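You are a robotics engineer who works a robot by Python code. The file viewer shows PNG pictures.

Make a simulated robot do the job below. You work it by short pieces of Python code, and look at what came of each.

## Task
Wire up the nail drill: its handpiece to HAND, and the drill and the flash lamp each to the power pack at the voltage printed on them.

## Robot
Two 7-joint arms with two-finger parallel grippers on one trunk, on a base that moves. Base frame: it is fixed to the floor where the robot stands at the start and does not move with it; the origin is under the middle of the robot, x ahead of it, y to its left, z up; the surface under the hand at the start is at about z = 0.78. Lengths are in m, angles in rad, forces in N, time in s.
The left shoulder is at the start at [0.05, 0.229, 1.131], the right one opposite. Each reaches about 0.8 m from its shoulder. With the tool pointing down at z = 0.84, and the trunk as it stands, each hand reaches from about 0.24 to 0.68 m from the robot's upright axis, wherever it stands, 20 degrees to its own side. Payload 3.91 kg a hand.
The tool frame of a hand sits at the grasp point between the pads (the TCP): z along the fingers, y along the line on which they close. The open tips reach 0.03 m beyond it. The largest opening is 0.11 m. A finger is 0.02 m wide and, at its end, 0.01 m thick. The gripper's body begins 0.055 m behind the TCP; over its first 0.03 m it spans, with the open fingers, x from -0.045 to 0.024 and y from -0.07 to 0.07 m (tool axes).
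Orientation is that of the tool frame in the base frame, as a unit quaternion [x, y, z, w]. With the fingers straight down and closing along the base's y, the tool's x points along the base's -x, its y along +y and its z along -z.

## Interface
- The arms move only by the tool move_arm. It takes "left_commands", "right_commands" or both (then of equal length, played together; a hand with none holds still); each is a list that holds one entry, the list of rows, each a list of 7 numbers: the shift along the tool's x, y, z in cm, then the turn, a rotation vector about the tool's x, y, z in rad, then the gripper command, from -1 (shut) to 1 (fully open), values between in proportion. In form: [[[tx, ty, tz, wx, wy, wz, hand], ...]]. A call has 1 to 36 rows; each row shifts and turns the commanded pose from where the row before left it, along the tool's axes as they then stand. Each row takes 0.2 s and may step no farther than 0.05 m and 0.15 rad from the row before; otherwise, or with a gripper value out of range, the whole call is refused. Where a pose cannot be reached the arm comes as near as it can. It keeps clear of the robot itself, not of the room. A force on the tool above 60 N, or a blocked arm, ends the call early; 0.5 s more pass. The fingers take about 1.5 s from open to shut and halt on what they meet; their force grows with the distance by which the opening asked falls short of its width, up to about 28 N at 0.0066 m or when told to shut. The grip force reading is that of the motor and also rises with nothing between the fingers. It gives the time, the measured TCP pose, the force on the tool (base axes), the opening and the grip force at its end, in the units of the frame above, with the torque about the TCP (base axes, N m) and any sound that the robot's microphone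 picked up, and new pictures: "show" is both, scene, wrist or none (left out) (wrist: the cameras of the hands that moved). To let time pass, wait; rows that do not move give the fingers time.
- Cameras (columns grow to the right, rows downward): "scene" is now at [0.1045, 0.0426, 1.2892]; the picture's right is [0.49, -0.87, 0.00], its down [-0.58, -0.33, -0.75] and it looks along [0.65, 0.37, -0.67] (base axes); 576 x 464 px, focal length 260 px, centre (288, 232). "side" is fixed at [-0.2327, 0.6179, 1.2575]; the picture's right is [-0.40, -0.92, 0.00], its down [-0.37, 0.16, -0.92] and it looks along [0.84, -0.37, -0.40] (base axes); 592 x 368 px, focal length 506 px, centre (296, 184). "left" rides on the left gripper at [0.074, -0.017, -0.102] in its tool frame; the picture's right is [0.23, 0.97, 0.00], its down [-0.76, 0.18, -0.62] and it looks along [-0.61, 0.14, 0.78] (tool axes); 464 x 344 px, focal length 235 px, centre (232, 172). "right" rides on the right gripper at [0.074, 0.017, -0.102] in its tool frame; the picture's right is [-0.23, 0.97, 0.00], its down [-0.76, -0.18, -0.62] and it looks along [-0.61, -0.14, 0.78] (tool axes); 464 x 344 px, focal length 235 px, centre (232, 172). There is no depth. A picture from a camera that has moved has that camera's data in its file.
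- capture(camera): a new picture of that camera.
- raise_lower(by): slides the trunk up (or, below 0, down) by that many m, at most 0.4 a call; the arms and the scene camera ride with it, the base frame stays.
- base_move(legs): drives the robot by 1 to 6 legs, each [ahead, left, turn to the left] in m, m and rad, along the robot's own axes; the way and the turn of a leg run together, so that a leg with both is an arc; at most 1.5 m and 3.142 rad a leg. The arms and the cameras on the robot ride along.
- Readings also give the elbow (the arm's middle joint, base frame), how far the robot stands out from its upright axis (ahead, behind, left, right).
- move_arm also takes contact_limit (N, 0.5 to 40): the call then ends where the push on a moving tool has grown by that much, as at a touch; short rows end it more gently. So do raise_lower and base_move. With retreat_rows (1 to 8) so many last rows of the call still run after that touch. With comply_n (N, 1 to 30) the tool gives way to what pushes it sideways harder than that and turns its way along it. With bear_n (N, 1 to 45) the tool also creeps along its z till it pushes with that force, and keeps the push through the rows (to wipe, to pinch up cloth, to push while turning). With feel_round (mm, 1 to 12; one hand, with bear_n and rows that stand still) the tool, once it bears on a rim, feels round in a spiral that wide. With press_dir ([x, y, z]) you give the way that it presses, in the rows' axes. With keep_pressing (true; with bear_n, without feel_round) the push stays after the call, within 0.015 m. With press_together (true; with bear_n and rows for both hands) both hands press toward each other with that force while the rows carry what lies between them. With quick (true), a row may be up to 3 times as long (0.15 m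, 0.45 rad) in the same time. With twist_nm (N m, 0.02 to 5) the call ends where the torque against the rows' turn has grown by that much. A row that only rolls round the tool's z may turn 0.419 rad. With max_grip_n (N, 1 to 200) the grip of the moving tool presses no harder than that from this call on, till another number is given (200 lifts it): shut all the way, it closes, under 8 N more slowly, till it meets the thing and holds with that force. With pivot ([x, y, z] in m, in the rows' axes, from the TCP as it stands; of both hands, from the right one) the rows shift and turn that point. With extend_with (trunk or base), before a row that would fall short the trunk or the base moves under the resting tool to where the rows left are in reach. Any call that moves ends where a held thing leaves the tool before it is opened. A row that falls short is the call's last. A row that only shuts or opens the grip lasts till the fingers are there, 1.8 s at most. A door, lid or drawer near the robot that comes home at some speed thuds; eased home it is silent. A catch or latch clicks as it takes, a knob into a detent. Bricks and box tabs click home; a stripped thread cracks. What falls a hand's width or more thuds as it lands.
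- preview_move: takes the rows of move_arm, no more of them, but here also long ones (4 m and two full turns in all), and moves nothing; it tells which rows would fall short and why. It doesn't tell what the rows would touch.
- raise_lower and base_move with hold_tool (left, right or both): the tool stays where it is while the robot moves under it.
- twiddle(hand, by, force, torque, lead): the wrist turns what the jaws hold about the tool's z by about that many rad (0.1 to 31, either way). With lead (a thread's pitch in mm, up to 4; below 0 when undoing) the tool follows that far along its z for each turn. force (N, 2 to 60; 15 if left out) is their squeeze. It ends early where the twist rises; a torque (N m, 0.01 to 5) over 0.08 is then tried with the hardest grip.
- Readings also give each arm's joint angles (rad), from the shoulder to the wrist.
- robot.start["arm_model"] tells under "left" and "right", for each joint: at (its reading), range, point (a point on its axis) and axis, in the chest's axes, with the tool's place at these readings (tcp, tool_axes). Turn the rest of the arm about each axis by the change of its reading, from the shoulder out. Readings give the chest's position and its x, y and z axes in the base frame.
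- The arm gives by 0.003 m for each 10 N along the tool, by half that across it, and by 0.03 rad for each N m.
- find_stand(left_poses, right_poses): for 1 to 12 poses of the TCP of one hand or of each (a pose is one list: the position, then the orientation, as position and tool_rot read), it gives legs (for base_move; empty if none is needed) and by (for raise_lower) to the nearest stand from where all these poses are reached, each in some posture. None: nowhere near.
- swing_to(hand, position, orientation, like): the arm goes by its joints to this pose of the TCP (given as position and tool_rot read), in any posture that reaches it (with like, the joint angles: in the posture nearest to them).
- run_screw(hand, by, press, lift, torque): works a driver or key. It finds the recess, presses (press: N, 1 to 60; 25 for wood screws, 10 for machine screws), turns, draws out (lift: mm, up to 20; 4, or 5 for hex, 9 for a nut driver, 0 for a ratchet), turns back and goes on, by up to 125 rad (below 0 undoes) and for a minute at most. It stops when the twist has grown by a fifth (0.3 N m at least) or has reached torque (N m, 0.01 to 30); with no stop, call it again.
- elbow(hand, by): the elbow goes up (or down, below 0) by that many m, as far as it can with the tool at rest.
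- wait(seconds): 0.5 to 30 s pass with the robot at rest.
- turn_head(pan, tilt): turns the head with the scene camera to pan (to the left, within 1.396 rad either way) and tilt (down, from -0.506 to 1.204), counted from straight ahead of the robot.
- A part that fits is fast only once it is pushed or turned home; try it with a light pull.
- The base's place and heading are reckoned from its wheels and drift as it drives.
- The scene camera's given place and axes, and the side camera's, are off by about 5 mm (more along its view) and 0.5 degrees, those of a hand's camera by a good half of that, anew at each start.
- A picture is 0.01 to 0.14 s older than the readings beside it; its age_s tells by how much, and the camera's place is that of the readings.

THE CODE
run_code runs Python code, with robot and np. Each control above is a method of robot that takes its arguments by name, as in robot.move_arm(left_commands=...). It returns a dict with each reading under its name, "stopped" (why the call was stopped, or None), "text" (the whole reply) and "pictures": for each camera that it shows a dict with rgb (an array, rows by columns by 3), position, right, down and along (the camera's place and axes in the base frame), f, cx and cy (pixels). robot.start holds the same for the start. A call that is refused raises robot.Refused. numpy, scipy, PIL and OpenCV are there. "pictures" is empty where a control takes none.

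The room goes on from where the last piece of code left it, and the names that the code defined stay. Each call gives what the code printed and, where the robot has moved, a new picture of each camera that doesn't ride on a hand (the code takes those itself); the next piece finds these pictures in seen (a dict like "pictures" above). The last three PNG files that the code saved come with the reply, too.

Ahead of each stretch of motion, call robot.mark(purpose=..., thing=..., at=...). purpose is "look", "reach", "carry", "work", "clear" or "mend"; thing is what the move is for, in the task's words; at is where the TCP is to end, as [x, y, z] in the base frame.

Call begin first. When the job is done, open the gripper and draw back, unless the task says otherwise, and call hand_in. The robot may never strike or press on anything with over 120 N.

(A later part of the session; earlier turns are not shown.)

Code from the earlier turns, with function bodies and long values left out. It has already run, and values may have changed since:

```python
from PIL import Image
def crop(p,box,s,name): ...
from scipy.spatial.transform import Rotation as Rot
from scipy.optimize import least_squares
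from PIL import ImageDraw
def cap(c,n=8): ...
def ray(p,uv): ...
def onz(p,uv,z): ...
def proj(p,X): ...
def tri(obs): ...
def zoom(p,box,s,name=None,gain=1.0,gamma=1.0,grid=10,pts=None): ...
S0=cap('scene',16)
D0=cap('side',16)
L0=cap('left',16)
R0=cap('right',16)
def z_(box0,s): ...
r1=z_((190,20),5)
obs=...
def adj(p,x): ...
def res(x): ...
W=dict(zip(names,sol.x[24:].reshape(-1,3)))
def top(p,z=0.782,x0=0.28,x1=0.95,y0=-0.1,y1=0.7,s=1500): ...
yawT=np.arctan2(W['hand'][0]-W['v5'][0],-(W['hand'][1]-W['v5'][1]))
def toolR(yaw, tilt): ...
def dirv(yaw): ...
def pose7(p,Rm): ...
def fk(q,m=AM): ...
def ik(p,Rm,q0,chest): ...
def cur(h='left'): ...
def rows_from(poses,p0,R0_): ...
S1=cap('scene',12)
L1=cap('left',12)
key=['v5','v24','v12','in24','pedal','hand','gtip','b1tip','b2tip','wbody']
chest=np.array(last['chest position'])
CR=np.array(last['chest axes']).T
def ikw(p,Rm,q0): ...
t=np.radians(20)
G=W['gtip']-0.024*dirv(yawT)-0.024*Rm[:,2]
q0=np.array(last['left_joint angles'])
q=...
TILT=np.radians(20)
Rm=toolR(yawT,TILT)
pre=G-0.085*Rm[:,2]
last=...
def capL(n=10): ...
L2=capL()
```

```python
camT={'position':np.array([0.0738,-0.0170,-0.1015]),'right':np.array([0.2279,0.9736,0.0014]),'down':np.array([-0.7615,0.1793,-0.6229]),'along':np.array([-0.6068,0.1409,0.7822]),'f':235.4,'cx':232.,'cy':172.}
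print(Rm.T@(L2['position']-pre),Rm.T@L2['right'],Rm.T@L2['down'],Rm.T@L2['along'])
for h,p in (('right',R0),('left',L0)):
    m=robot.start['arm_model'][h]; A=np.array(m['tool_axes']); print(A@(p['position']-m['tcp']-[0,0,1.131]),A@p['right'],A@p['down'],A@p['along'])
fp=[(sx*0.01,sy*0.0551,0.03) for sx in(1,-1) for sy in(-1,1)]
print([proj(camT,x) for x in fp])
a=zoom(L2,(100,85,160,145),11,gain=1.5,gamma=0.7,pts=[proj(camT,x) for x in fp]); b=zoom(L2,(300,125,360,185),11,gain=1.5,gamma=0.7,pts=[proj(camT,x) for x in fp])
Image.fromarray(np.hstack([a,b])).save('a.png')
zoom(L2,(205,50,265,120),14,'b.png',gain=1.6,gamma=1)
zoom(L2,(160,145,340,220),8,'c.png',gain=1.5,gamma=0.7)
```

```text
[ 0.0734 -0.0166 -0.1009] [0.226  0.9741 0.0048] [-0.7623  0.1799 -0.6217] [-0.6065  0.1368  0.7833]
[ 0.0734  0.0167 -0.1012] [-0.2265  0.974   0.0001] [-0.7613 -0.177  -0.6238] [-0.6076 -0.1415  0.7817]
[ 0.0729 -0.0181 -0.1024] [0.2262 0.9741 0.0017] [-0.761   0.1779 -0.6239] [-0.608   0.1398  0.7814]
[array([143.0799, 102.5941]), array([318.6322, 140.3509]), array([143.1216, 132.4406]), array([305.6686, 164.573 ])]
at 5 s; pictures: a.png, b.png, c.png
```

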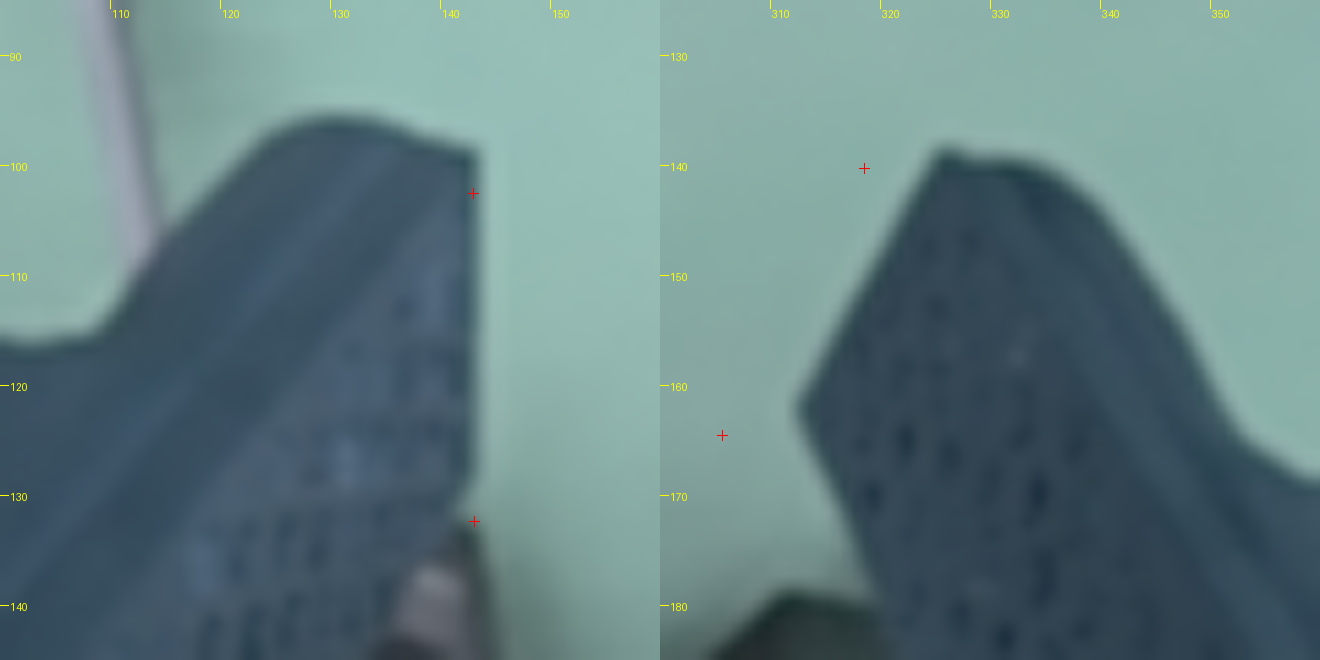

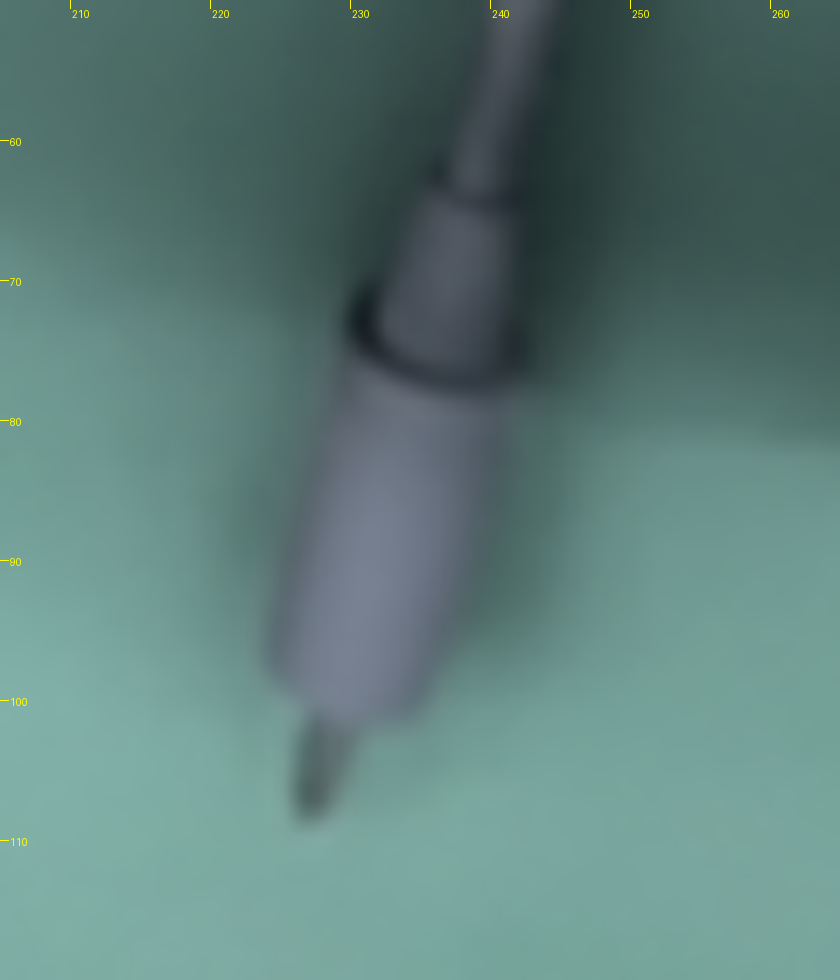

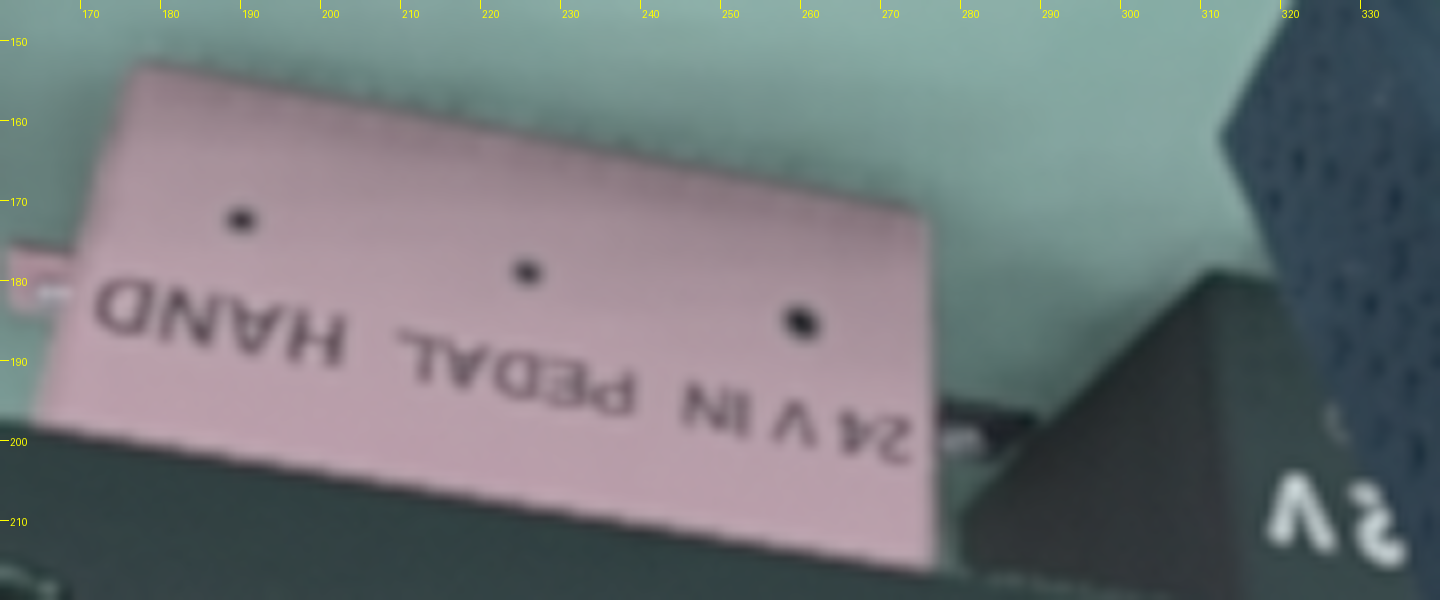

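```python
def blob(p,uv,r=4,dark=True):
    g=p['f32'].mean(2); u,v=uv
    for _ in range(4):
        x0,y0=int(u)-r-2,int(v)-r-2; a=g[y0:y0+2*r+5,x0:x0+2*r+5]
        Y,X=np.mgrid[0:a.shape[0],0:a.shape[1]]; X=X+x0+.5;Y=Y+y0+.5
        d=np.hypot(X-u,Y-v); ring=(d>r-.7)&(d<r+.7)
        c=np.linalg.lstsq(np.c_[np.ones(ring.sum()),X[ring]-u,Y[ring]-v],a[ring],rcond=None)[0]
        w=(c[0]+c[1]*(X-u)+c[2]*(Y-v)-a)*(1 if dark else -1); w=w*(d<r); w=np.clip(w-0.2*w.max(),0,None)
        u,v=(w*X).sum()/w.sum(),(w*Y).sum()/w.sum()
    return (round(float(u),2),round(float(v),2))
V={'S':S0,'D':D0,'L':L0,'R':R0,'S1':S1,'L1':L1,'L2':L2}
la=z_((180,0),6); sa=z_((150,170),7); lb=z_((205,50),14); lc=z_((160,145),8)
def add(n,v,uv): obs.setdefault(n,[]); obs[n]=[o for o in obs[n] if o[0]!=v]+[(v,tuple(uv))]
for n,a,b,c in(('in24',(382,1147),(692,309),(801,323)),('pedal',(274,1171),(799,307),(527,272)),('hand',(170,1194),(906,306),(240,220))):
    add(n,'L1',blob(L1,la(*a),3)); add(n,'S1',blob(S1,sa(*b),3)); add(n,'L2',blob(L2,lc(*c),4))
    for v,uv in list(obs[n]):
        if v in 'SDR': add(n,v,blob(V[v],uv,3))
    print(n,obs[n])
add('v5','S1',sa(247,318));add('v24','S1',sa(353,317));add('v12','S1',sa(465,315))
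add('gtip','L1',la(148,968));add('gtip','S1',sa(843,505));add('gtip','L2',lb(310,815))
add('b1tip','L1',la(555,503));add('b1sh','L1',la(584,497));add('b2tip','L1',la(511,131));add('b2sh','L1',la(542,123))
add('b1tip','S1',sa(298,773));add('b1sh','S1',sa(273,773));add('b2tip','S1',sa(192,1035));add('b2sh','S1',sa(161,1035))
add('wbody','L1',la(882,730));add('x1','L1',la(891,437))
add('dr_fbr','L2',lc(135,62));add('dr_fbl','L2',lc(929,212));add('dr_fbr','S1',sa(963,351));add('dr_fbl','S1',sa(644,356));add('dr_fbr','L1',la(126,1163));add('dr_fbl','L1',la(434,1094))
add('pk_fbr','L2',lc(1210,267));add('pk_fbr','L1',la(560,1067));add('pk_fbr','S1',sa(528,358));add('pk_fbl','S1',sa(214,363))
add('dr_ftl','S1',sa(620,197));add('dr_ftr','S1',sa(962,193));add('dr_btl','S1',sa(652,35));add('dr_btr','S1',sa(951,32))
# fingertip corners: (cam, sx, y, uv)
fobs=[('L',1,-.055,(100+478/11,85+149/11)),('L',-1,-.055,(100+476/11,85+478/11)),('L',1,.055,(300+278/11,125+145/11)),('L',-1,.055,(300+134/11,125+407/11)),
      ('R',1,.055,r1(675,409)),('R',-1,.055,r1(674,560))]
def adjc(p,x,nz=None,od=None):
    q=dict(p); B=np.column_stack([p['right'],p['down'],p['along']]); U,_,Vt=np.linalg.svd(B); B=U@Vt
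    pos=p['position']+B@x[:3]; B=B@Rot.from_rotvec(x[3:6]).as_matrix()
    if nz is not None: pos=pos+nz[:3]; B=Rot.from_rotvec(nz[3:]).as_matrix()@B
    if od is not None:
        Rz=Rot.from_rotvec([0,0,od[2]]).as_matrix(); pos=Rz@pos+[od[0],od[1],0]; B=Rz@B
    q['position']=pos; q['right'],q['down'],q['along']=B.T; q['f']=p['f']*(1+x[6]); return q
socks=['v5','v24','v12','in24','pedal','hand']
def BA(verbose=True,fs=0.003):
    global W,VC,MNT,TIPZ,camTa
    names=[n for n in obs if len(obs[n])>1]; vs=list(V)
    X0=np.array([tri([(V[c],uv) for c,uv in obs[n]])[0] for n in names]); n0=28+3+2; n1=n0+6*len(vs)
    def unpack(x):
        m={c:x[7*i:7*i+7] for i,c in enumerate('SDLR')}
        cs={v:adjc(V[v],m[v[0]],x[n0+6*i:n0+6*i+6],x[28:31] if len(v)==1 else None) for i,v in enumerate(vs)}
        return m,cs,dict(zip(names,x[n1:].reshape(-1,3)))
    camR=dict(camT); M=np.array([1,-1,1]); camR.update(position=camT['position']*M,right=-camT['right']*M,down=camT['down']*M,along=camT['along']*M)
    def res(x):
        m,cs,X=unpack(x); r=[]
        for n in names:
            s=0.2 if n in('in24','pedal','hand') else (0.7 if n[:3] in('pk_','dr_') else 0.35)
            for c,uv in obs[n]: r.append((proj(cs[c],X[n])-uv)/s)
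        for c in 'SDLR':
            k=1 if c in 'SD' else 0.6
            r+= [m[c][:3]/(np.array([.003,.003,.006])*k),m[c][3:6]/(0.006*k),[m[c][6]/fs]]
        r+=[x[28:31]/[.002,.002,.004],[(x[31]-0.0)/0.004,x[32]/0.001]]
        r.append((x[n0:n1].reshape(-1,6)/[.0003,.0003,.0003,.001,.001,.001]).ravel())
        ct={'L':adjc(camT,m['L']),'R':adjc(camR,m['R'])}
        for c,sx,y,uv in fobs: r.append((proj(ct[c],(sx*(.01+x[32]),y,.03+x[31]))-uv)/0.3)
        zs=np.array([X[n][2] for n in socks]); r.append((zs-zs.mean())/0.0002)
        return np.concatenate(r)
    s=least_squares(res,np.r_[np.zeros(n1),X0.ravel()],x_scale=0.01)
    MNT,VC,W=unpack(s.x); TIPZ=.03+s.x[31]; camTa=adjc(camT,MNT['L'])
    sd=np.sqrt(np.diag(np.linalg.inv(s.jac.T@s.jac)))
    print('cost',s.cost,'odo',s.x[28:31],'tip',TIPZ,sd[31],.01+s.x[32]); print(MNT, sd[14:21])
    for i,n in enumerate(names):
        if verbose or n in socks: print(n,W[n],sd[n1+3*i:n1+3*i+3],{c:tuple(float(a) for a in np.round(proj(VC[c],W[n])-uv,1)) for c,uv in obs[n] if c[0]=='L'})
    print({v:s.x[n0+6*i:n0+6*i+6] for i,v in enumerate(vs) if v[0]=='L'})
camT.update(position=np.array([0.0737,-0.0170,-0.1016]),right=np.array([0.2265,0.9740,0.0]),down=np.array([-0.7613,0.177,-0.6238]),along=np.array([-0.6076,0.1413,0.7816]))
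BA()
```

```text
in24 [('L1', (243.57, 191.05)), ('S1', (248.9, 214.23)), ('L2', (260.23, 185.42)), ('S', (333.82, 205.36)), ('D', (270.36, 178.37))]
pedal [('L1', (225.81, 195.03)), ('S1', (264.16, 213.99)), ('L2', (225.96, 179.14)), ('S', (348.77, 207.73)), ('D', (286.94, 173.62)), ('R', (349.81, 184.67))]
hand [('L1', (208.27, 199.01)), ('S1', (279.45, 213.64)), ('L2', (190.17, 172.58)), ('S', (363.92, 210.36)), ('D', (302.79, 168.99)), ('R', (329.9, 191.01))]
cost 38.30614907893602 odo [-0.001   0.0006 -0.0027] tip 0.027839640420441104 0.0013705535817545307 0.009527441772836704
{'S': array([-0.0016, -0.0049,  0.0047, -0.0004, -0.0042,  0.0082,  0.0023]), 'D': array([-0.0033,  0.0013,  0.0011,  0.0002, -0.0003,  0.0058,  0.0002]), 'L': array([-0.0029,  0.0021,  0.0042,  0.0008,  0.0036, -0.0015,  0.0009]), 'R': array([ 0.0001, -0.0003,  0.0043, -0.0017, -0.0013,  0.004 ,  0.0008])} [0.0004 0.0009 0.0012 0.0018 0.0022 0.0014 0.0026]
v5 [0.7122 0.4339 0.8099] [0.0015 0.0014 0.0016] {}
v24 [0.7216 0.3895 0.8099] [0.0014 0.0012 0.0016] {}
v12 [0.7324 0.3439 0.8099] [0.0015 0.0012 0.0016] {}
in24 [0.7537 0.2489 0.8099] [0.0013 0.0009 0.0016] {'L1': (0.1, 0.1), 'L2': (-0.0, -0.0)}
pedal [0.7638 0.2041 0.8099] [0.0014 0.0008 0.0016] {'L1': (-0.1, 0.1), 'L2': (0.0, 0.0)}
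hand [0.7738 0.1593 0.8099] [0.0014 0.0007 0.0016] {'L1': (0.0, -0.0), 'L2': (0.0, 0.0)}
gtip [0.6754 0.1634 0.7853] [0.0013 0.0007 0.0018] {'L1': (0.4, 0.1), 'L2': (-0.0, -0.3)}
b1tip [0.5083 0.314  0.7863] [0.0009 0.0009 0.0016] {'L': (0.3, -0.4), 'L1': (-0.2, 0.1)}
b2tip [0.4097 0.2993 0.7856] [0.0008 0.0009 0.0017] {'L': (0.0, 0.0), 'L1': (-0.2, 0.2)}
b1sh [0.5069 0.3227 0.7862] [0.0008 0.0009 0.0016] {'L': (-0.1, -0.2), 'L1': (-0.2, -0.1)}
b2sh [0.4079 0.3077 0.7865] [0.0008 0.0009 0.0017] {'L': (-0.1, 0.0), 'L1': (-0.0, -0.2)}
wbody [0.5944 0.4289 0.7873] [0.0013 0.0013 0.0018] {'L': (0.2, -0.4), 'L1': (0.4, 0.5)}
tcorner [0.3219 0.5312 0.7781] [0.0011 0.0015 0.0019] {'L': (0.1, 0.4)}
x1 [0.4959 0.4143 0.7845] [0.001  0.0012 0.0017] {'L': (-0.2, -0.1), 'L1': (-0.3, -0.5)}
pk_ftl [0.7098 0.4552 0.8625] [0.0037 0.0018 0.0025] {}
pk_ftr [0.7428 0.3221 0.862 ] [0.0039 0.0017 0.0026] {}
pk_fbl [0.7083 0.4558 0.7833] [0.0028 0.0018 0.0025] {}
pk_fbr [0.7391 0.3234 0.7828] [0.0017 0.0014 0.002 ] {'L2': (-0.2, 0.4), 'L1': (-0.2, -0.2)}
pk_btl [0.8227 0.4814 0.8623] [0.0047 0.002  0.0028] {}
pk_btr [0.8527 0.3492 0.8632] [0.0048 0.0018 0.0028] {}
dr_ftl [0.7485 0.2714 0.8677] [0.0031 0.0014 0.0023] {}
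dr_ftr [0.782  0.1363 0.867 ] [0.0035 0.0013 0.0025] {}
dr_fbl [0.7494 0.2713 0.7834] [0.002  0.0013 0.0021] {'L2': (-0.0, 0.4), 'L1': (-0.2, -0.2)}
dr_fbr [0.7789 0.1377 0.7845] [0.0028 0.0009 0.0024] {'L2': (-0.3, 0.3), 'L1': (0.1, 0.0)}
dr_btl [0.8732 0.2993 0.8695] [0.0039 0.0016 0.0025] {}
dr_btr [0.9018 0.166  0.8708] [0.0044 0.0015 0.0027] {}
{'L': array([-0.0002,  0.0001, -0.0001,  0.0004,  0.0015, -0.    ]), 'L1': array([ 0.0001, -0.0001,  0.0001, -0.0006, -0.0008,  0.0005]), 'L2': array([-0.    , -0.    ,  0.    ,  0.0001, -0.0001,  0.    ])}
at 5 s; pictures: none, as the robot has not moved
```

```python
c=VC['L2']
for n,uv in(('sr',lb(476,178)),('rear',lb(440,333)),('rl',lb(347,315)),('rr',lb(534,355)),('front',lb(348,676)),('fl',lb(264,660)),('tip',lb(310,805))):
    X=onz(c,uv,0.785); print(n,X,X@dirv(yawT),X@dirv(yawT+np.pi/2))
def circ(c,d,r,n=24):
    a=np.cross(d,[0.3,0.2,1]);a/=np.linalg.norm(a);b=np.cross(d,a);t=np.linspace(0,2*np.pi,n+1)[:,None]
    return c+r*(a*np.cos(t)+b*np.sin(t))
def plugcurves(sh,d,r,Lb,rp,Lp):
    return [circ(sh,d,r),circ(sh-d*Lb,d,r),circ(sh+d*Lp,d,rp),np.array([sh-d*(Lb+0.009),sh+d*Lp])]
def over(p,cam,box,s,curves,name=None,**k):
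    im=zoom(p,box,s,**k); d=ImageDraw.Draw(im)
    for cv in curves:
        uv=(proj(cam,cv)-box[:2])*s; d.line([tuple(x) for x in uv],fill=(255,40,40))
    if name: im.save(name)
    return im
a=onz(c,lb(440,333),.785);b=onz(c,lb(310,805),.785); gd=(b-a)/np.linalg.norm(b-a); gyaw=np.arctan2(gd[1],gd[0]); print(np.degrees(gyaw),np.linalg.norm(b-a))
gsh=a+gd*0.024
over(L2,c,(205,50,265,120),14,plugcurves(gsh,gd,.0052,.024,.00175,.011),'a.png',gain=1.6)
yawT=np.arctan2(W['hand'][0]-W['v5'][0],-(W['hand'][1]-W['v5'][1])); print(np.degrees(yawT))
from scipy.interpolate import CubicSpline, PchipInterpolator
def gcmd(w): return float(np.clip(2*w/0.11-1,-1,1))
def path(wps,g0,step=0.03,rstep=0.12,nmin=3):
    """wps: [(p,R,g),...] incl. start; smooth spline, eased ends"""
    P=np.array([w[0] for w in wps]); R0_=wps[0][1]
    rv=np.array([Rot.from_matrix(w[1]@R0_.T).as_rotvec() for w in wps])
    seg=np.maximum(np.linalg.norm(np.diff(P,axis=0),axis=1)/step,np.linalg.norm(np.diff(rv,axis=0),axis=1)/rstep)+1e-3
    s=np.r_[0,np.cumsum(seg)]; n=max(nmin,int(np.ceil(s[-1]))+2)
    v=np.ones(n); 
    if n>=5: v[[0,-1]]=.35; v[[1,-2]]=.7
    elif n>=3: v[[0,-1]]=.6
    ss=np.cumsum(v)/v.sum()*s[-1]
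    fp=PchipInterpolator(s,P);fr=PchipInterpolator(s,rv); gs=[g0]+[w[2] for w in wps[1:]]
    return [(fp(x),Rot.from_rotvec(fr(x)).as_matrix()@R0_,float(np.interp(x,s,gs))) for x in ss]
CMD=[pre.copy(),Rm.copy(),1.0]
def brief(r):
    return {k[5:] if k.startswith('left_') else k:r[k] for k in r if k not in('text','pictures','left_elbow','chest axes','stands out','head pan, tilt','trunk travel left (down, up)') and not k.startswith('right')}
def play(poses,**kw):
    global last
    last=robot.move_arm(left_commands=[rows_from(poses,CMD[0],CMD[1])],**kw)
    CMD[:]=[np.array(poses[-1][0]),poses[-1][1],poses[-1][2]]
    p,Rr=cur(); print(brief(last)); print('err mm',(p-CMD[0])*1e3,'rot',Rot.from_matrix(Rr@CMD[1].T).as_rotvec())
    return last
def go(wps,step=0.03,rstep=0.12,nmin=3,**kw):
    return play(path([tuple(CMD)]+wps,CMD[2],step,rstep,nmin),**kw)
def tcp_from_cam(p):
    B=np.column_stack([p['right'],p['down'],p['along']]); Bt=np.column_stack([camT['right'],camT['down'],camT['along']])
    U,_,Vt=np.linalg.svd(B@Bt.T); Rr=U@Vt; return p['position']-Rr@camT['position'],Rr
```

```text
sr [0.6269 0.1521 0.785 ] 0.6450280800434813 0.008833467107281402
rear [0.637  0.1547 0.785 ] 0.6554623399674488 0.00915986640847877
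rl [0.6386 0.1492 0.785 ] 0.6557932458753917 0.0034503139365670357
rr [0.6356 0.1604 0.785 ] 0.6553801533470024 0.015028128392995218
front [0.6634 0.1608 0.785 ] 0.6825821578033878 0.009197577374185334
fl [0.665  0.1553 0.785 ] 0.6828648807188821 0.0034588568208699516
tip [0.6751 0.1632 0.785 ] 0.6945164461766807 0.00898272741333847
12.59157687820842 0.03905450793475141
12.647149746812076
at 5 s; pictures: a.png
```

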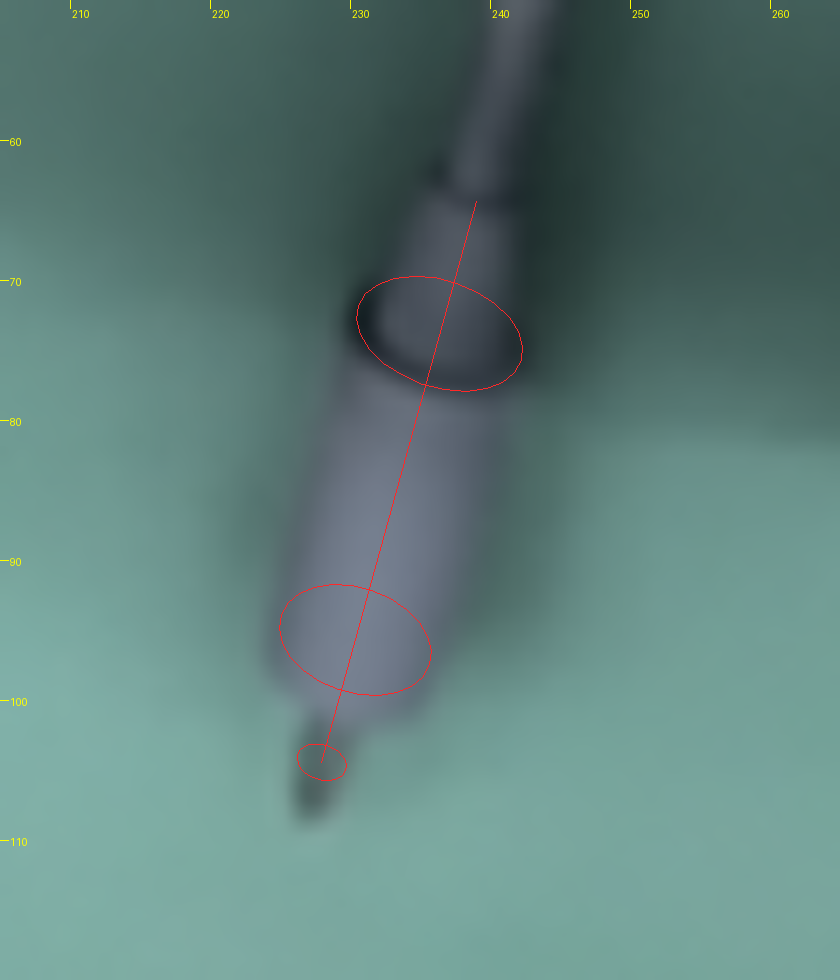

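```python
TILT=np.radians(15); ZT=0.780
gsh=a+gd*0.0265
CORN=np.array([0.0097,0,0.028])
def grasp_pose(sh,yaw,back=0.024,clr=0.0007):
    Rg=toolR(yaw,TILT); cpt=sh-dirv(yaw)*back; cpt=np.array([cpt[0],cpt[1],ZT+clr]); return cpt-Rg@CORN,Rg
G,RG=grasp_pose(gsh,gyaw); print(G)
robot.mark(purpose='reach',thing="handpiece's plug",at=[float(x) for x in G])
go([(G+[0,0,0.012],RG,gcmd(0.036))],step=0.014)
L3=capL(); V['L3']=L3; c3=adjc(L3,MNT['L']); print(tcp_from_cam(L3)[0],CMD[0])
over(L3,c3,(130,70,340,230),6,plugcurves(gsh,gd,.0055,.0265,.00175,.012)+[circ(W[n],dirv(yawT),.003) for n in socks],'a.png',gain=1.5,gamma=.8)
```

```text
[0.6415 0.1557 0.8103]
{'stopped': None, 'time_s': 7.0, 'position': [0.6428, 0.1579, 0.8239], 'tool_rot': [-0.107, 0.986, 0.015, 0.129], 'contact_force': [-0.4, 0.3, -0.5], 'wrist_torque': [0.01, 0.02, 0.05], 'gripper_width': 0.0363, 'finger_force': 0.0, 'joint angles': [1.288, 0.991, -1.581, 1.644, 1.136, -1.251, 1.271], "left joints allow a turn about the tool's z of": [4.363, -1.745], 'robot x, y, heading': [0.0518, -0.0054, -0.309], 'chest position': [0.0544, -0.0081, 1.1331]}
err mm [1.283  2.1712 1.6435] rot [ 0.0016  0.0018 -0.0033]
[0.6417 0.1562 0.8239] [0.6415 0.1557 0.8223]
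at 7 s; pictures: scene, side, a.png
```

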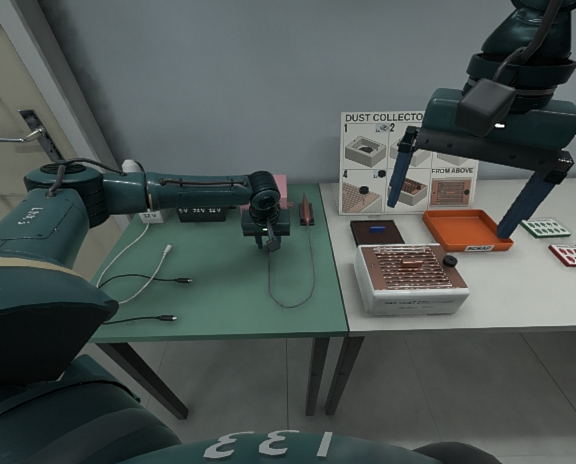

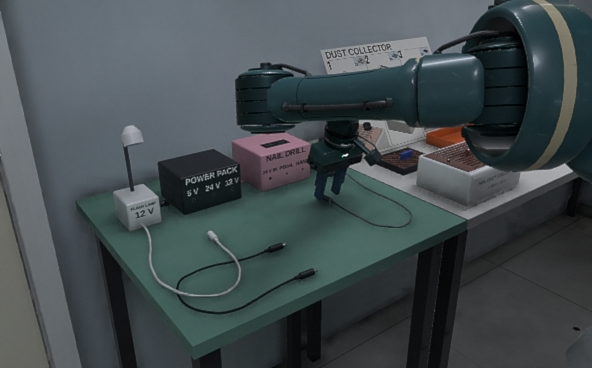

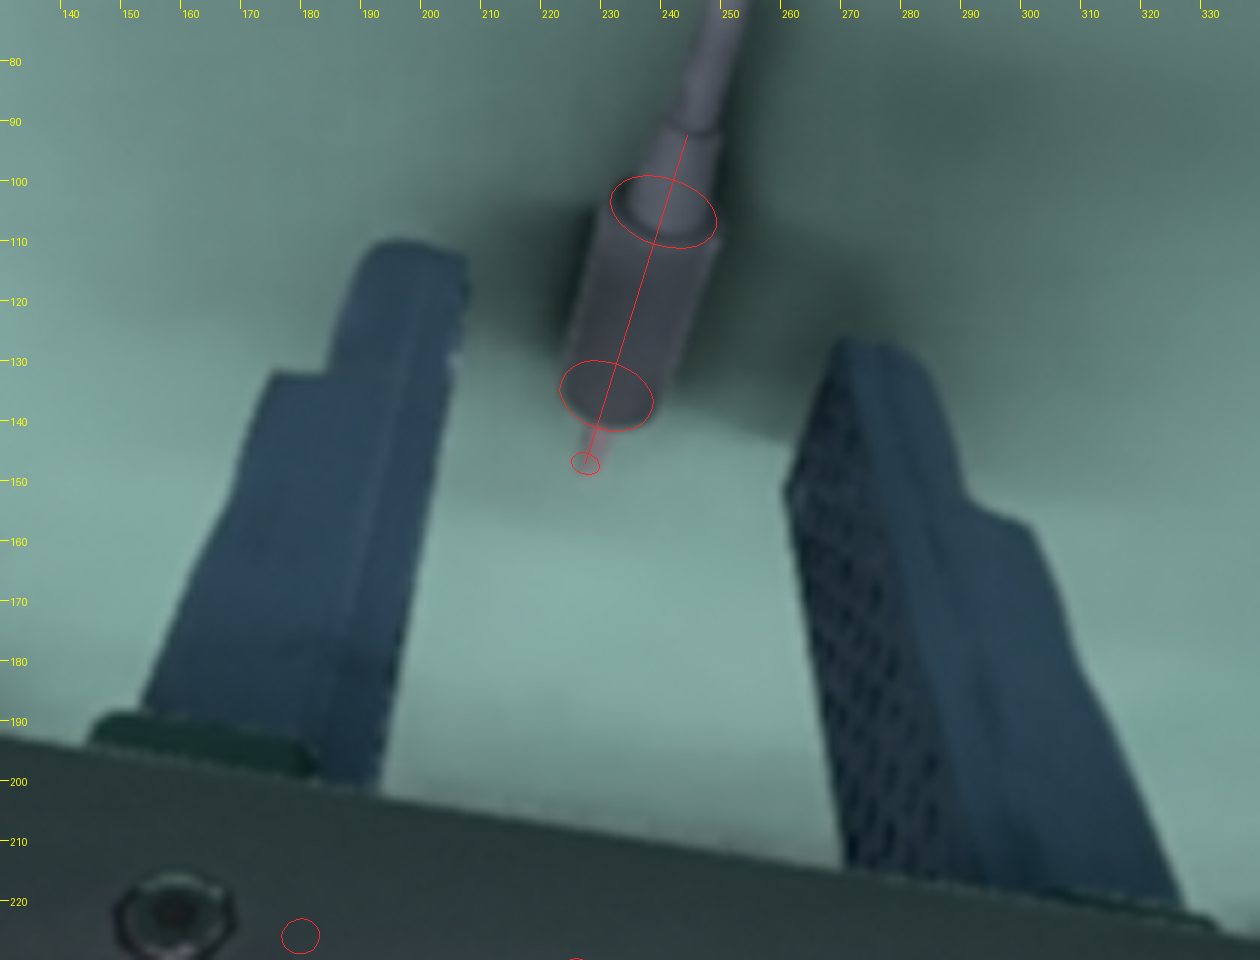

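```python
g=gcmd(0.022)
zs=[0.008,0.005,0.003,0.002,0.001,0,-0.001,-0.002,-0.003,-0.004,-0.005]
r=play([(G+[0,0,z],RG,g) for z in zs],contact_limit=2.5)
print(r['text'][:300])
L4=capL(); c4=adjc(L4,MNT['L']); print(tcp_from_cam(L4)[0],G)
over(L4,c4,(170,90,300,210),8,plugcurves(gsh,gd,.0055,.0265,.00175,.012),'a.png',gain=1.5,gamma=.8)
```

```text
{'stopped': "stopped in row 8 (left hand): the force on the tool changed by as much as was asked; the commanded pose now lies on the row's line, as far along as the tool got", 'time_s': 9.0, 'position': [0.6413, 0.1545, 0.8111], 'tool_rot': [-0.107, 0.986, 0.015, 0.129], 'contact_force': [-0.8, 0.1, 0.6], 'wrist_torque': [-0.05, 0.03, -0.01], 'gripper_width': 0.022, 'finger_force': 0.1, 'joint angles': [1.264, 0.983, -1.585, 1.634, 1.121, -1.23, 1.278], "left joints allow a turn about the tool's z of": [4.363, -1.745], 'robot x, y, heading': [0.0518, -0.0054, -0.309], 'chest position': [0.0543, -0.0081, 1.133], 'stopped in row 8 (left hand)': "the force on the tool changed by as much as was asked; the commanded pose now lies on the row's line, as far along as the tool got"}
err mm [-0.217  -1.2288  5.8435] rot [ 0.0016  0.0018 -0.0033]
time_s: 9.0
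left_position: [0.6413, 0.1545, 0.8111]
left_tool_rot: [-0.107, 0.986, 0.015, 0.129]
left_contact_force: [-0.8, 0.1, 0.6]
left_wrist_torque: [-0.05, 0.03, -0.01]
left_gripper_width: 0.022
left_finger_force: 0.1
left_joint angles: [1.264, 0.983, -1.585, 1.634, 1.121, -1.23, 1.278]
left_el
[0.64   0.1564 0.8104] [0.6415 0.1557 0.8103]
at 9 s; pictures: scene, side, a.png
```

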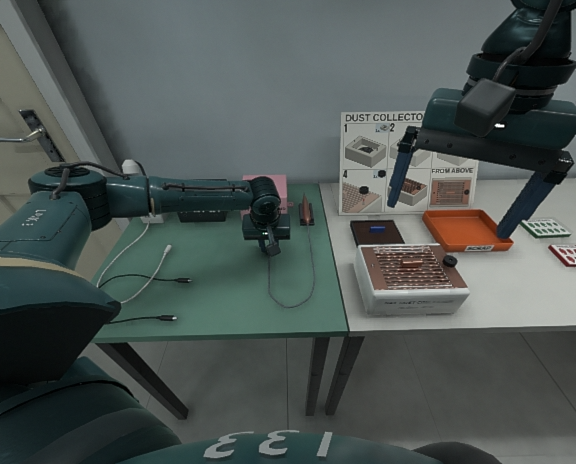

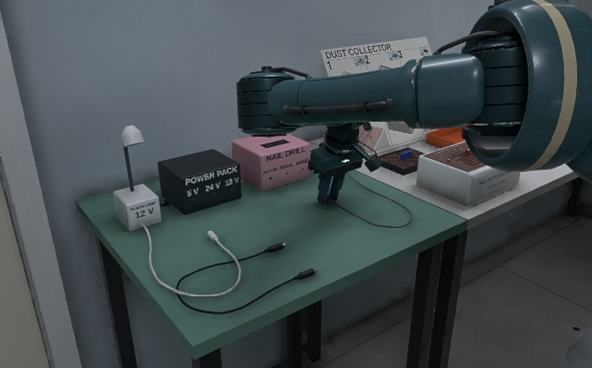

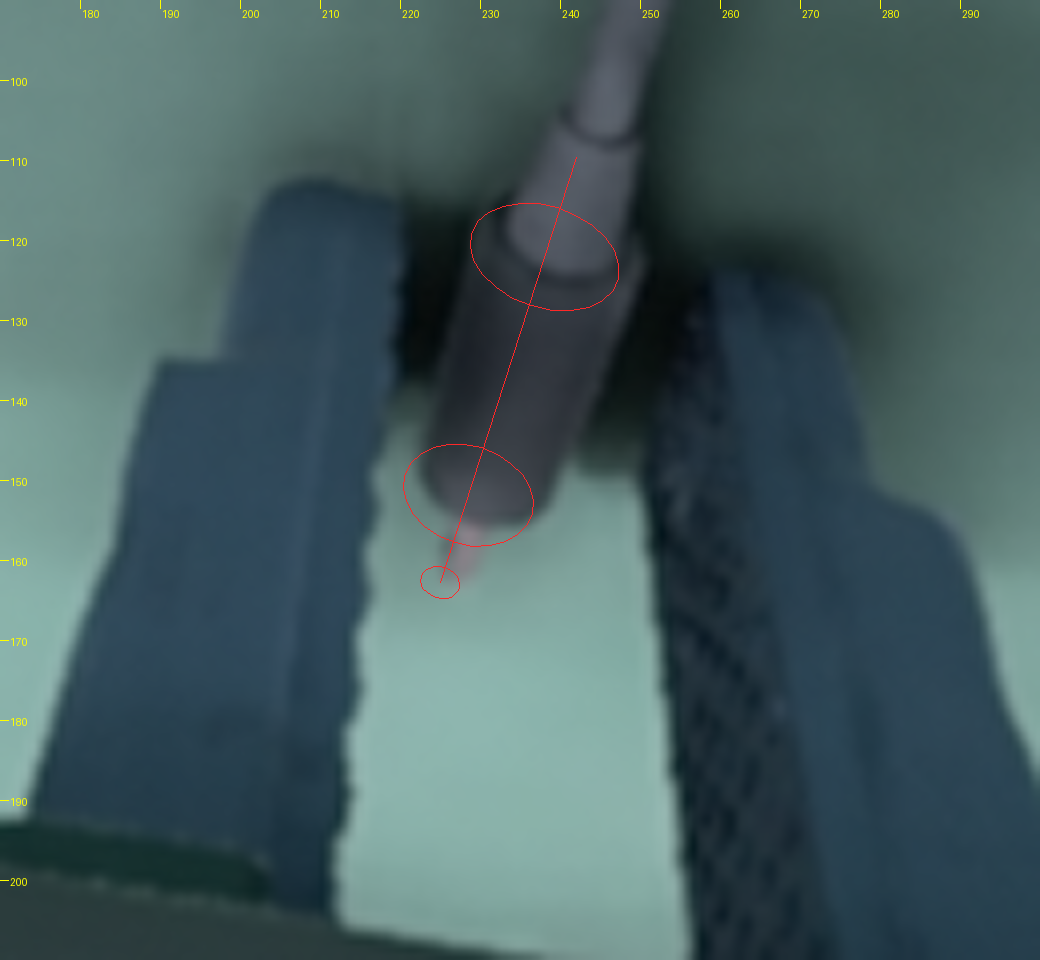

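```python
def fkw(q):
    a,b,_=fk(np.array(q)); Cz=Rot.from_rotvec([0,0,-0.309]).as_matrix(); return Cz@a+[0.0525,-0.0060,1.131],Cz@b
for q in ([1.405, 1.086, -1.566, 1.904, 1.107, -1.393, 1.407],[1.288, 0.991, -1.581, 1.644, 1.136, -1.251, 1.271],last['left_joint angles']): print(fkw(q)[0])
CMD[0]=G+[0,0,0.0000]
ZG=G[2]+0.0005
play([(G+[0,0,0.0005],RG,gcmd(0.018)),(G+[0,0,0.0005],RG,-1),(G+[0,0,0.0005],RG,-1)])
L5=capL(); print(tcp_from_cam(L5)[0],fkw(last['left_joint angles'])[0])
dT=np.array([-np.cos(TILT),0,np.sin(TILT)]); upT=np.array([-np.sin(TILT),0,-np.cos(TILT)])
shT=RG.T@(gsh-CMD[0]); print(shT); shT[1]=0
w=last['left_gripper_width']/2
fing=lambda w:[np.array([[.0097,s*w,-.01],[.0097,s*w,.028],[-.0097,s*w,.028]]) for s in(1,-1)]
over(L5,camTa,(190,90,290,190),10,plugcurves(shT,dT,.0055,.0265,.00175,.012)+fing(w),'a.png',gain=1.8,gamma=.8)
```

```text
[0.6102 0.153  0.8908]
[0.6419 0.1586 0.8225]
[0.6399 0.1579 0.8104]
{'stopped': None, 'time_s': 10.2, 'position': [0.64, 0.1548, 0.8115], 'tool_rot': [-0.109, 0.985, 0.015, 0.13], 'contact_force': [0.0, 0.0, 0.0], 'mean force': [-0.07, 0.01, -0.41], 'wrist_torque': [0.01, 0.02, -0.01], 'gripper_width': 0.0106, 'finger_force': 27.9, 'joint angles': [1.264, 0.983, -1.583, 1.639, 1.119, -1.236, 1.286], "left joints allow a turn about the tool's z of": [4.363, -1.745], 'robot x, y, heading': [0.0518, -0.0054, -0.309], 'chest position': [0.0544, -0.0081, 1.1331]}
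err mm [-1.517  -0.9288  0.7435] rot [ 0.0014 -0.0005  0.0008]
[0.6401 0.1553 0.8116] [0.6389 0.1573 0.8113]
[-0.0145 -0.      0.0305]
at 10 s; pictures: scene, side, a.png
```

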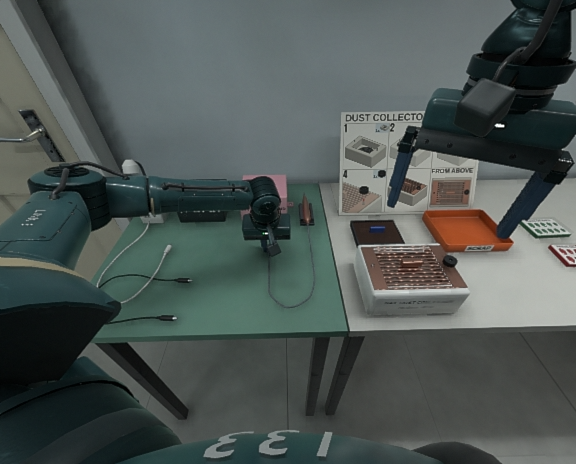

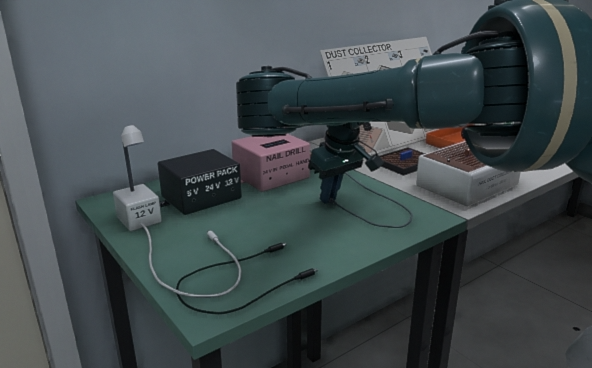

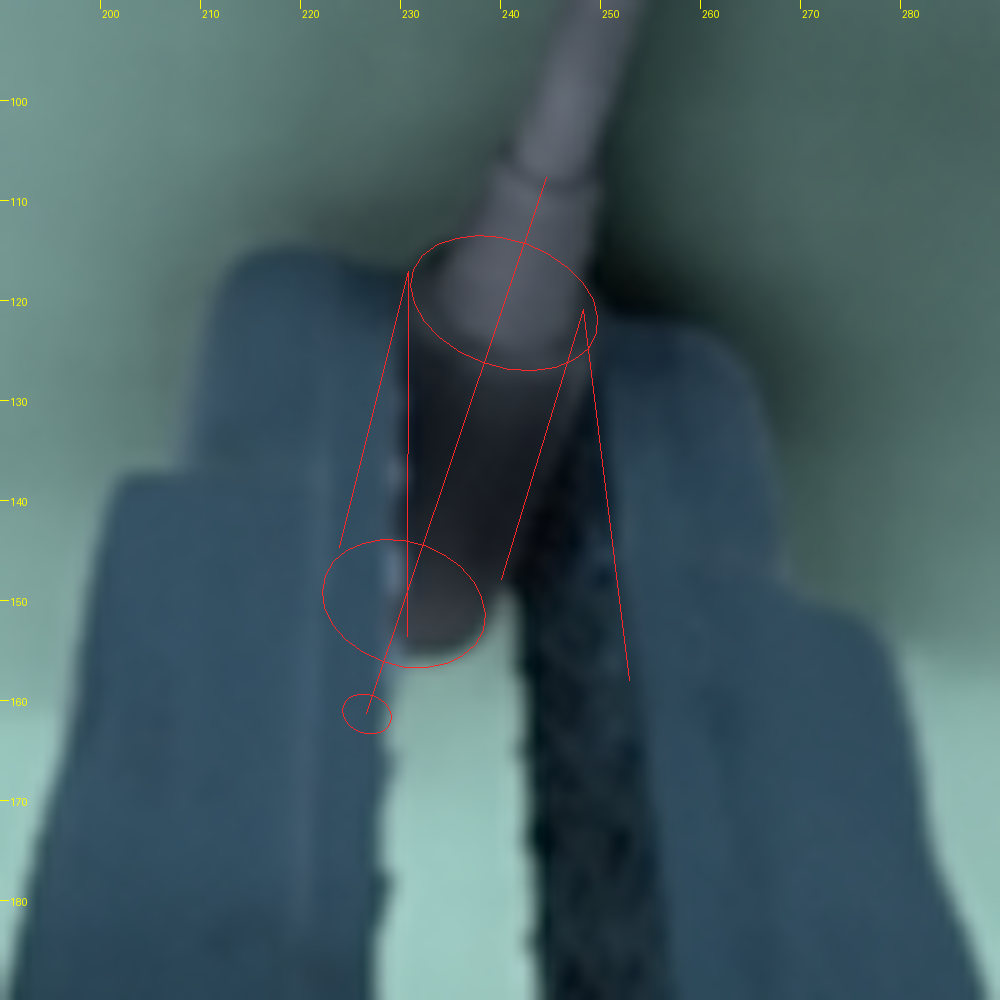

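```python
shT=np.array([-0.0145,0,0.0305])-0.0008*dT
tipT=shT+0.012*dT
RS=toolR(yawT,TILT); N=dirv(yawT); LV=dirv(yawT+np.pi/2)
cv=[]
for gap,off in((0.004,0),(0.010,-0.006)):
    Pp=W['hand']-gap*N+off*LV-RS@tipT
    for n in('hand','pedal','in24'):
        cv.append((circ(W[n],N,.0025)-Pp)@RS); print(gap,n,proj(camTa,RS.T@(W[n]-Pp)))
    cv.append((np.array([W['dr_ftr'],W['dr_fbr'],W['dr_fbl']])-Pp)@RS)
over(L5,camTa,(150,90,380,230),5,cv,'a.png',gain=1.8,gamma=.8)
```

```text
0.004 hand [225.7444 164.2059]
0.004 pedal [286.6163 175.6273]
0.004 in24 [343.0365 186.1663]
0.01 hand [232.0945 170.6227]
0.01 pedal [290.8301 181.4482]
0.01 in24 [345.4033 191.4638]
at 10 s; pictures: a.png
```

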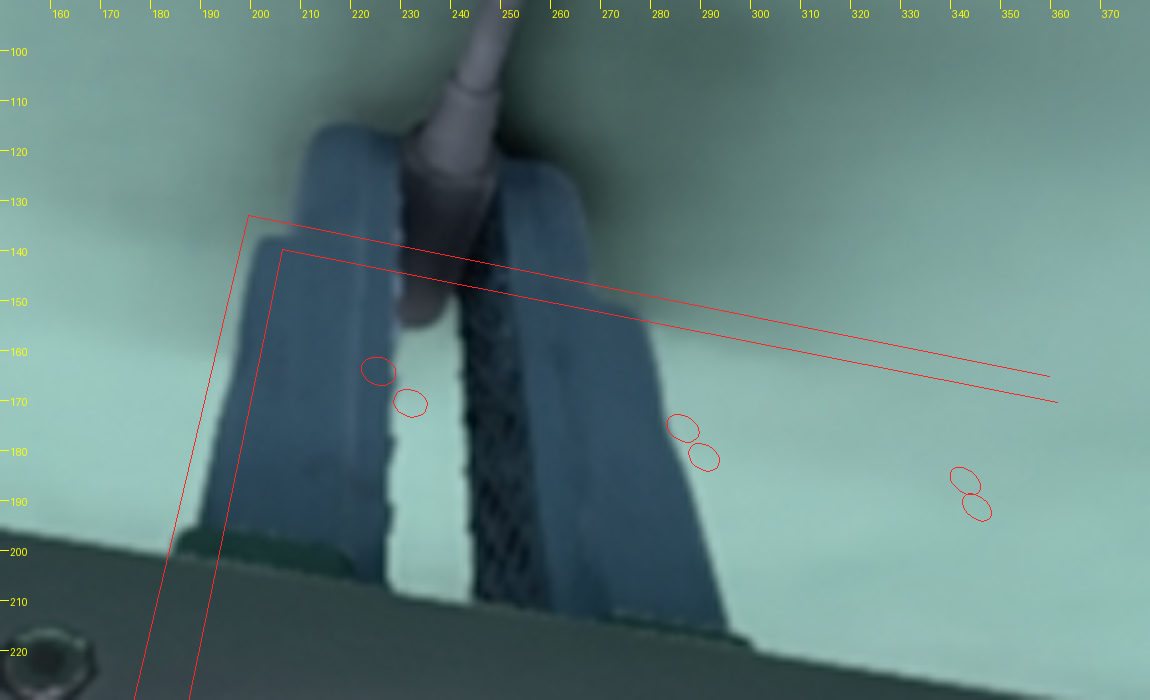

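```python
Pin=W['hand']-RS@shT
robot.mark(purpose='carry',thing="handpiece's plug",at=[float(x) for x in W['hand']-0.003*N-RS@tipT])
P1=W['hand']-0.008*N-0.0065*LV-RS@tipT
mid=CMD[0]+0.012*N+[0,0,0.016]
go([(mid,RS,-1),(P1,RS,-1)],step=0.016)
L6=capL(); print(tcp_from_cam(L6)[0],fkw(last['left_joint angles'])[0],CMD[0])
cv=[(circ(W[n],N,.0025)-CMD[0])@RS for n in socks]
over(L6,camTa,(170,90,380,225),6,cv+plugcurves(shT,dT,.0055,.025,.00175,.012),'a.png',gain=1.8,gamma=.8)
```

```text
{'stopped': None, 'time_s': 12.5, 'position': [0.735, 0.1434, 0.8372], 'tool_rot': [-0.109, 0.985, 0.014, 0.13], 'contact_force': [0.6, 0.3, -0.7], 'wrist_torque': [0.01, 0.01, 0.02], 'gripper_width': 0.0106, 'finger_force': 27.9, 'joint angles': [1.321, 0.752, -1.506, 1.159, 1.223, -1.251, 0.995], "left joints allow a turn about the tool's z of": [4.014, -2.094], 'robot x, y, heading': [0.0518, -0.0054, -0.309], 'chest position': [0.0543, -0.0081, 1.1331]}
err mm [-0.1509 -0.5209  1.5979] rot [-0.0006 -0.0007 -0.0004]
[0.7352 0.1436 0.8362] [0.7347 0.1448 0.8362] [0.7352 0.1439 0.8356]
at 12 s; pictures: scene, side, a.png
```

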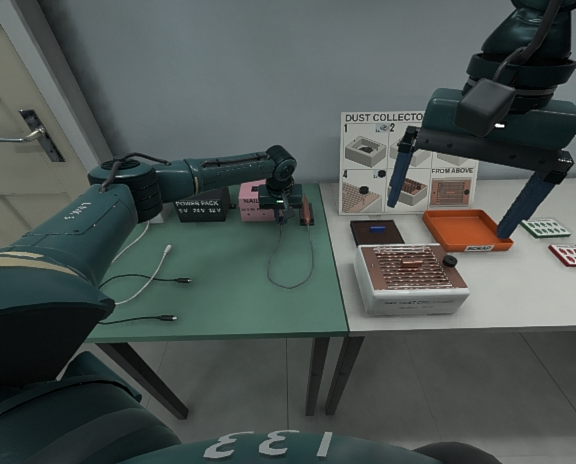

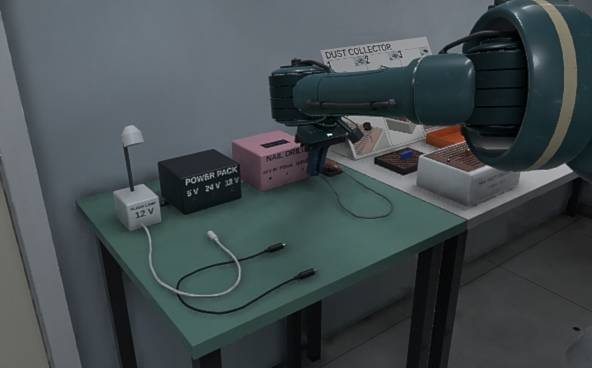

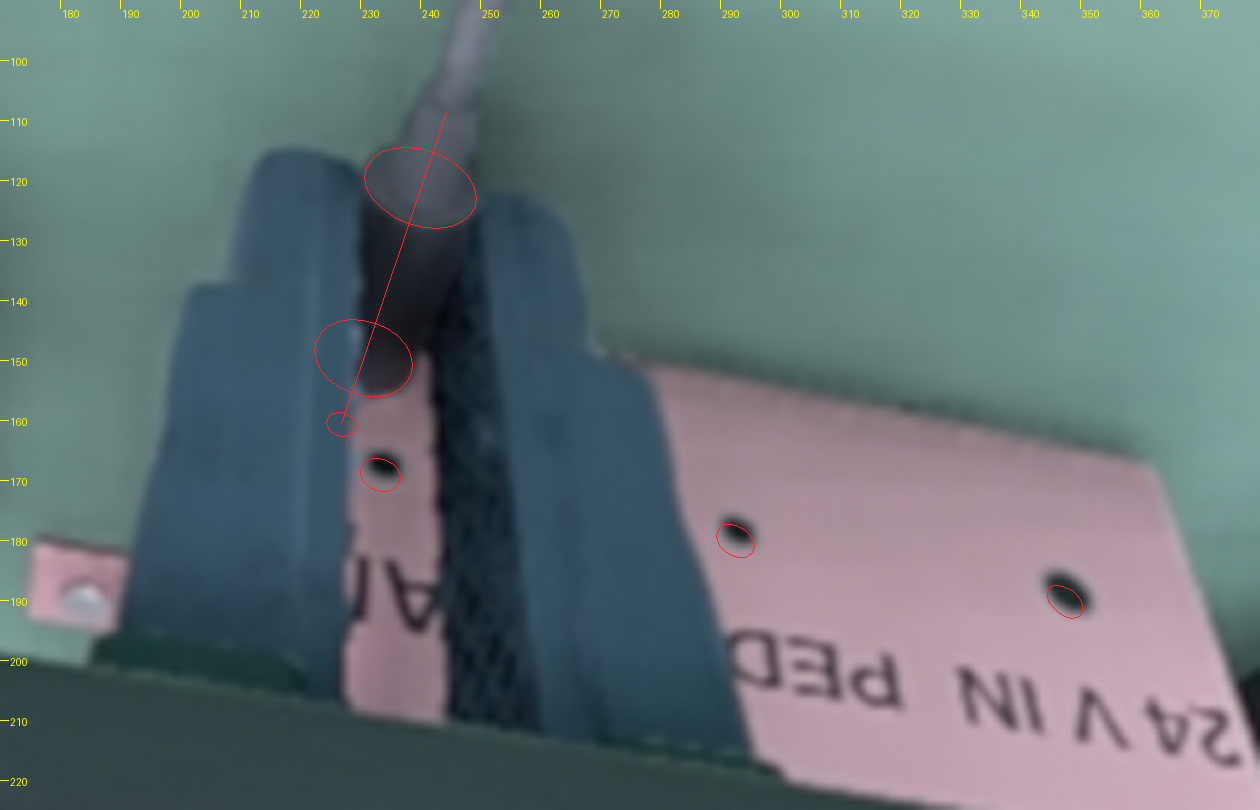

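```python
uvs={'hand':blob(L6,(234,167.5),4),'pedal':blob(L6,(293,178.3),5),'in24':blob(L6,(348,188.5),6)}; print(uvs)
def pnp(uvs,offs,Rt,cam=None):
    cam=cam or camTa
    lT=Rt.T@LV
    f=lambda x:np.concatenate([proj(cam,x+lT*o)-np.array(uv) for uv,o in zip(uvs,offs)])
    s=least_squares(f,[-.03,0,.035],x_scale=.01); return s.x,s.fun
x,f=pnp(list(uvs.values()),[0,.046,.092],RS); print(x,f)
Bs=np.array([N,LV,[0,0,1]])
print('hand - tip (n,l,z) mm',Bs@RS@(x-tipT)*1e3)
for pz in (0.8356,0.8362,0.8368):
    d=RS@ray(camTa,uvs['hand']); o=RS@camTa['position']; X=o+d*((0.8099-pz)-o[2])/d[2]; print(pz,Bs@(X-RS@tipT)*1e3)
# height of socket over the box's lower edge
for uv in((300,154.7),(340,163.0)):
    d=RS@ray(camTa,uv); o=RS@camTa['position']; X=o+d*((RS@x-o)@N)/(d@N); print('edge',Bs@(X-RS@x)*1e3)
a_=zoom(L6,(215,95,265,180),11,gain=2.5,gamma=.7); b_=zoom(L5,(215,95,265,180),11,gain=2.5,gamma=.7)
Image.fromarray(np.hstack([a_,b_])).save('a.png')
zoom(L6,(275,140,375,205),12,'b.png',gain=1.8,gamma=.8)
```

```text
{'hand': (234.1, 167.5), 'pedal': (293.08, 178.51), 'in24': (348.02, 188.81)}
[-0.0323  0.0068  0.0366] [-0.0372  0.0117  0.0706  0.0271 -0.0331 -0.0408]
hand - tip (n,l,z) mm [ 7.5804  6.8439 -1.2786]
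0.8356 [5.9361 6.5529 0.0079]
0.8362 [ 6.693   6.6993 -0.5921]
0.8368 [ 7.4498  6.8457 -1.1921]
edge [  0.      54.7875 -26.0913]
edge [  0.      91.2735 -25.8888]
at 12 s; pictures: a.png, b.png
```

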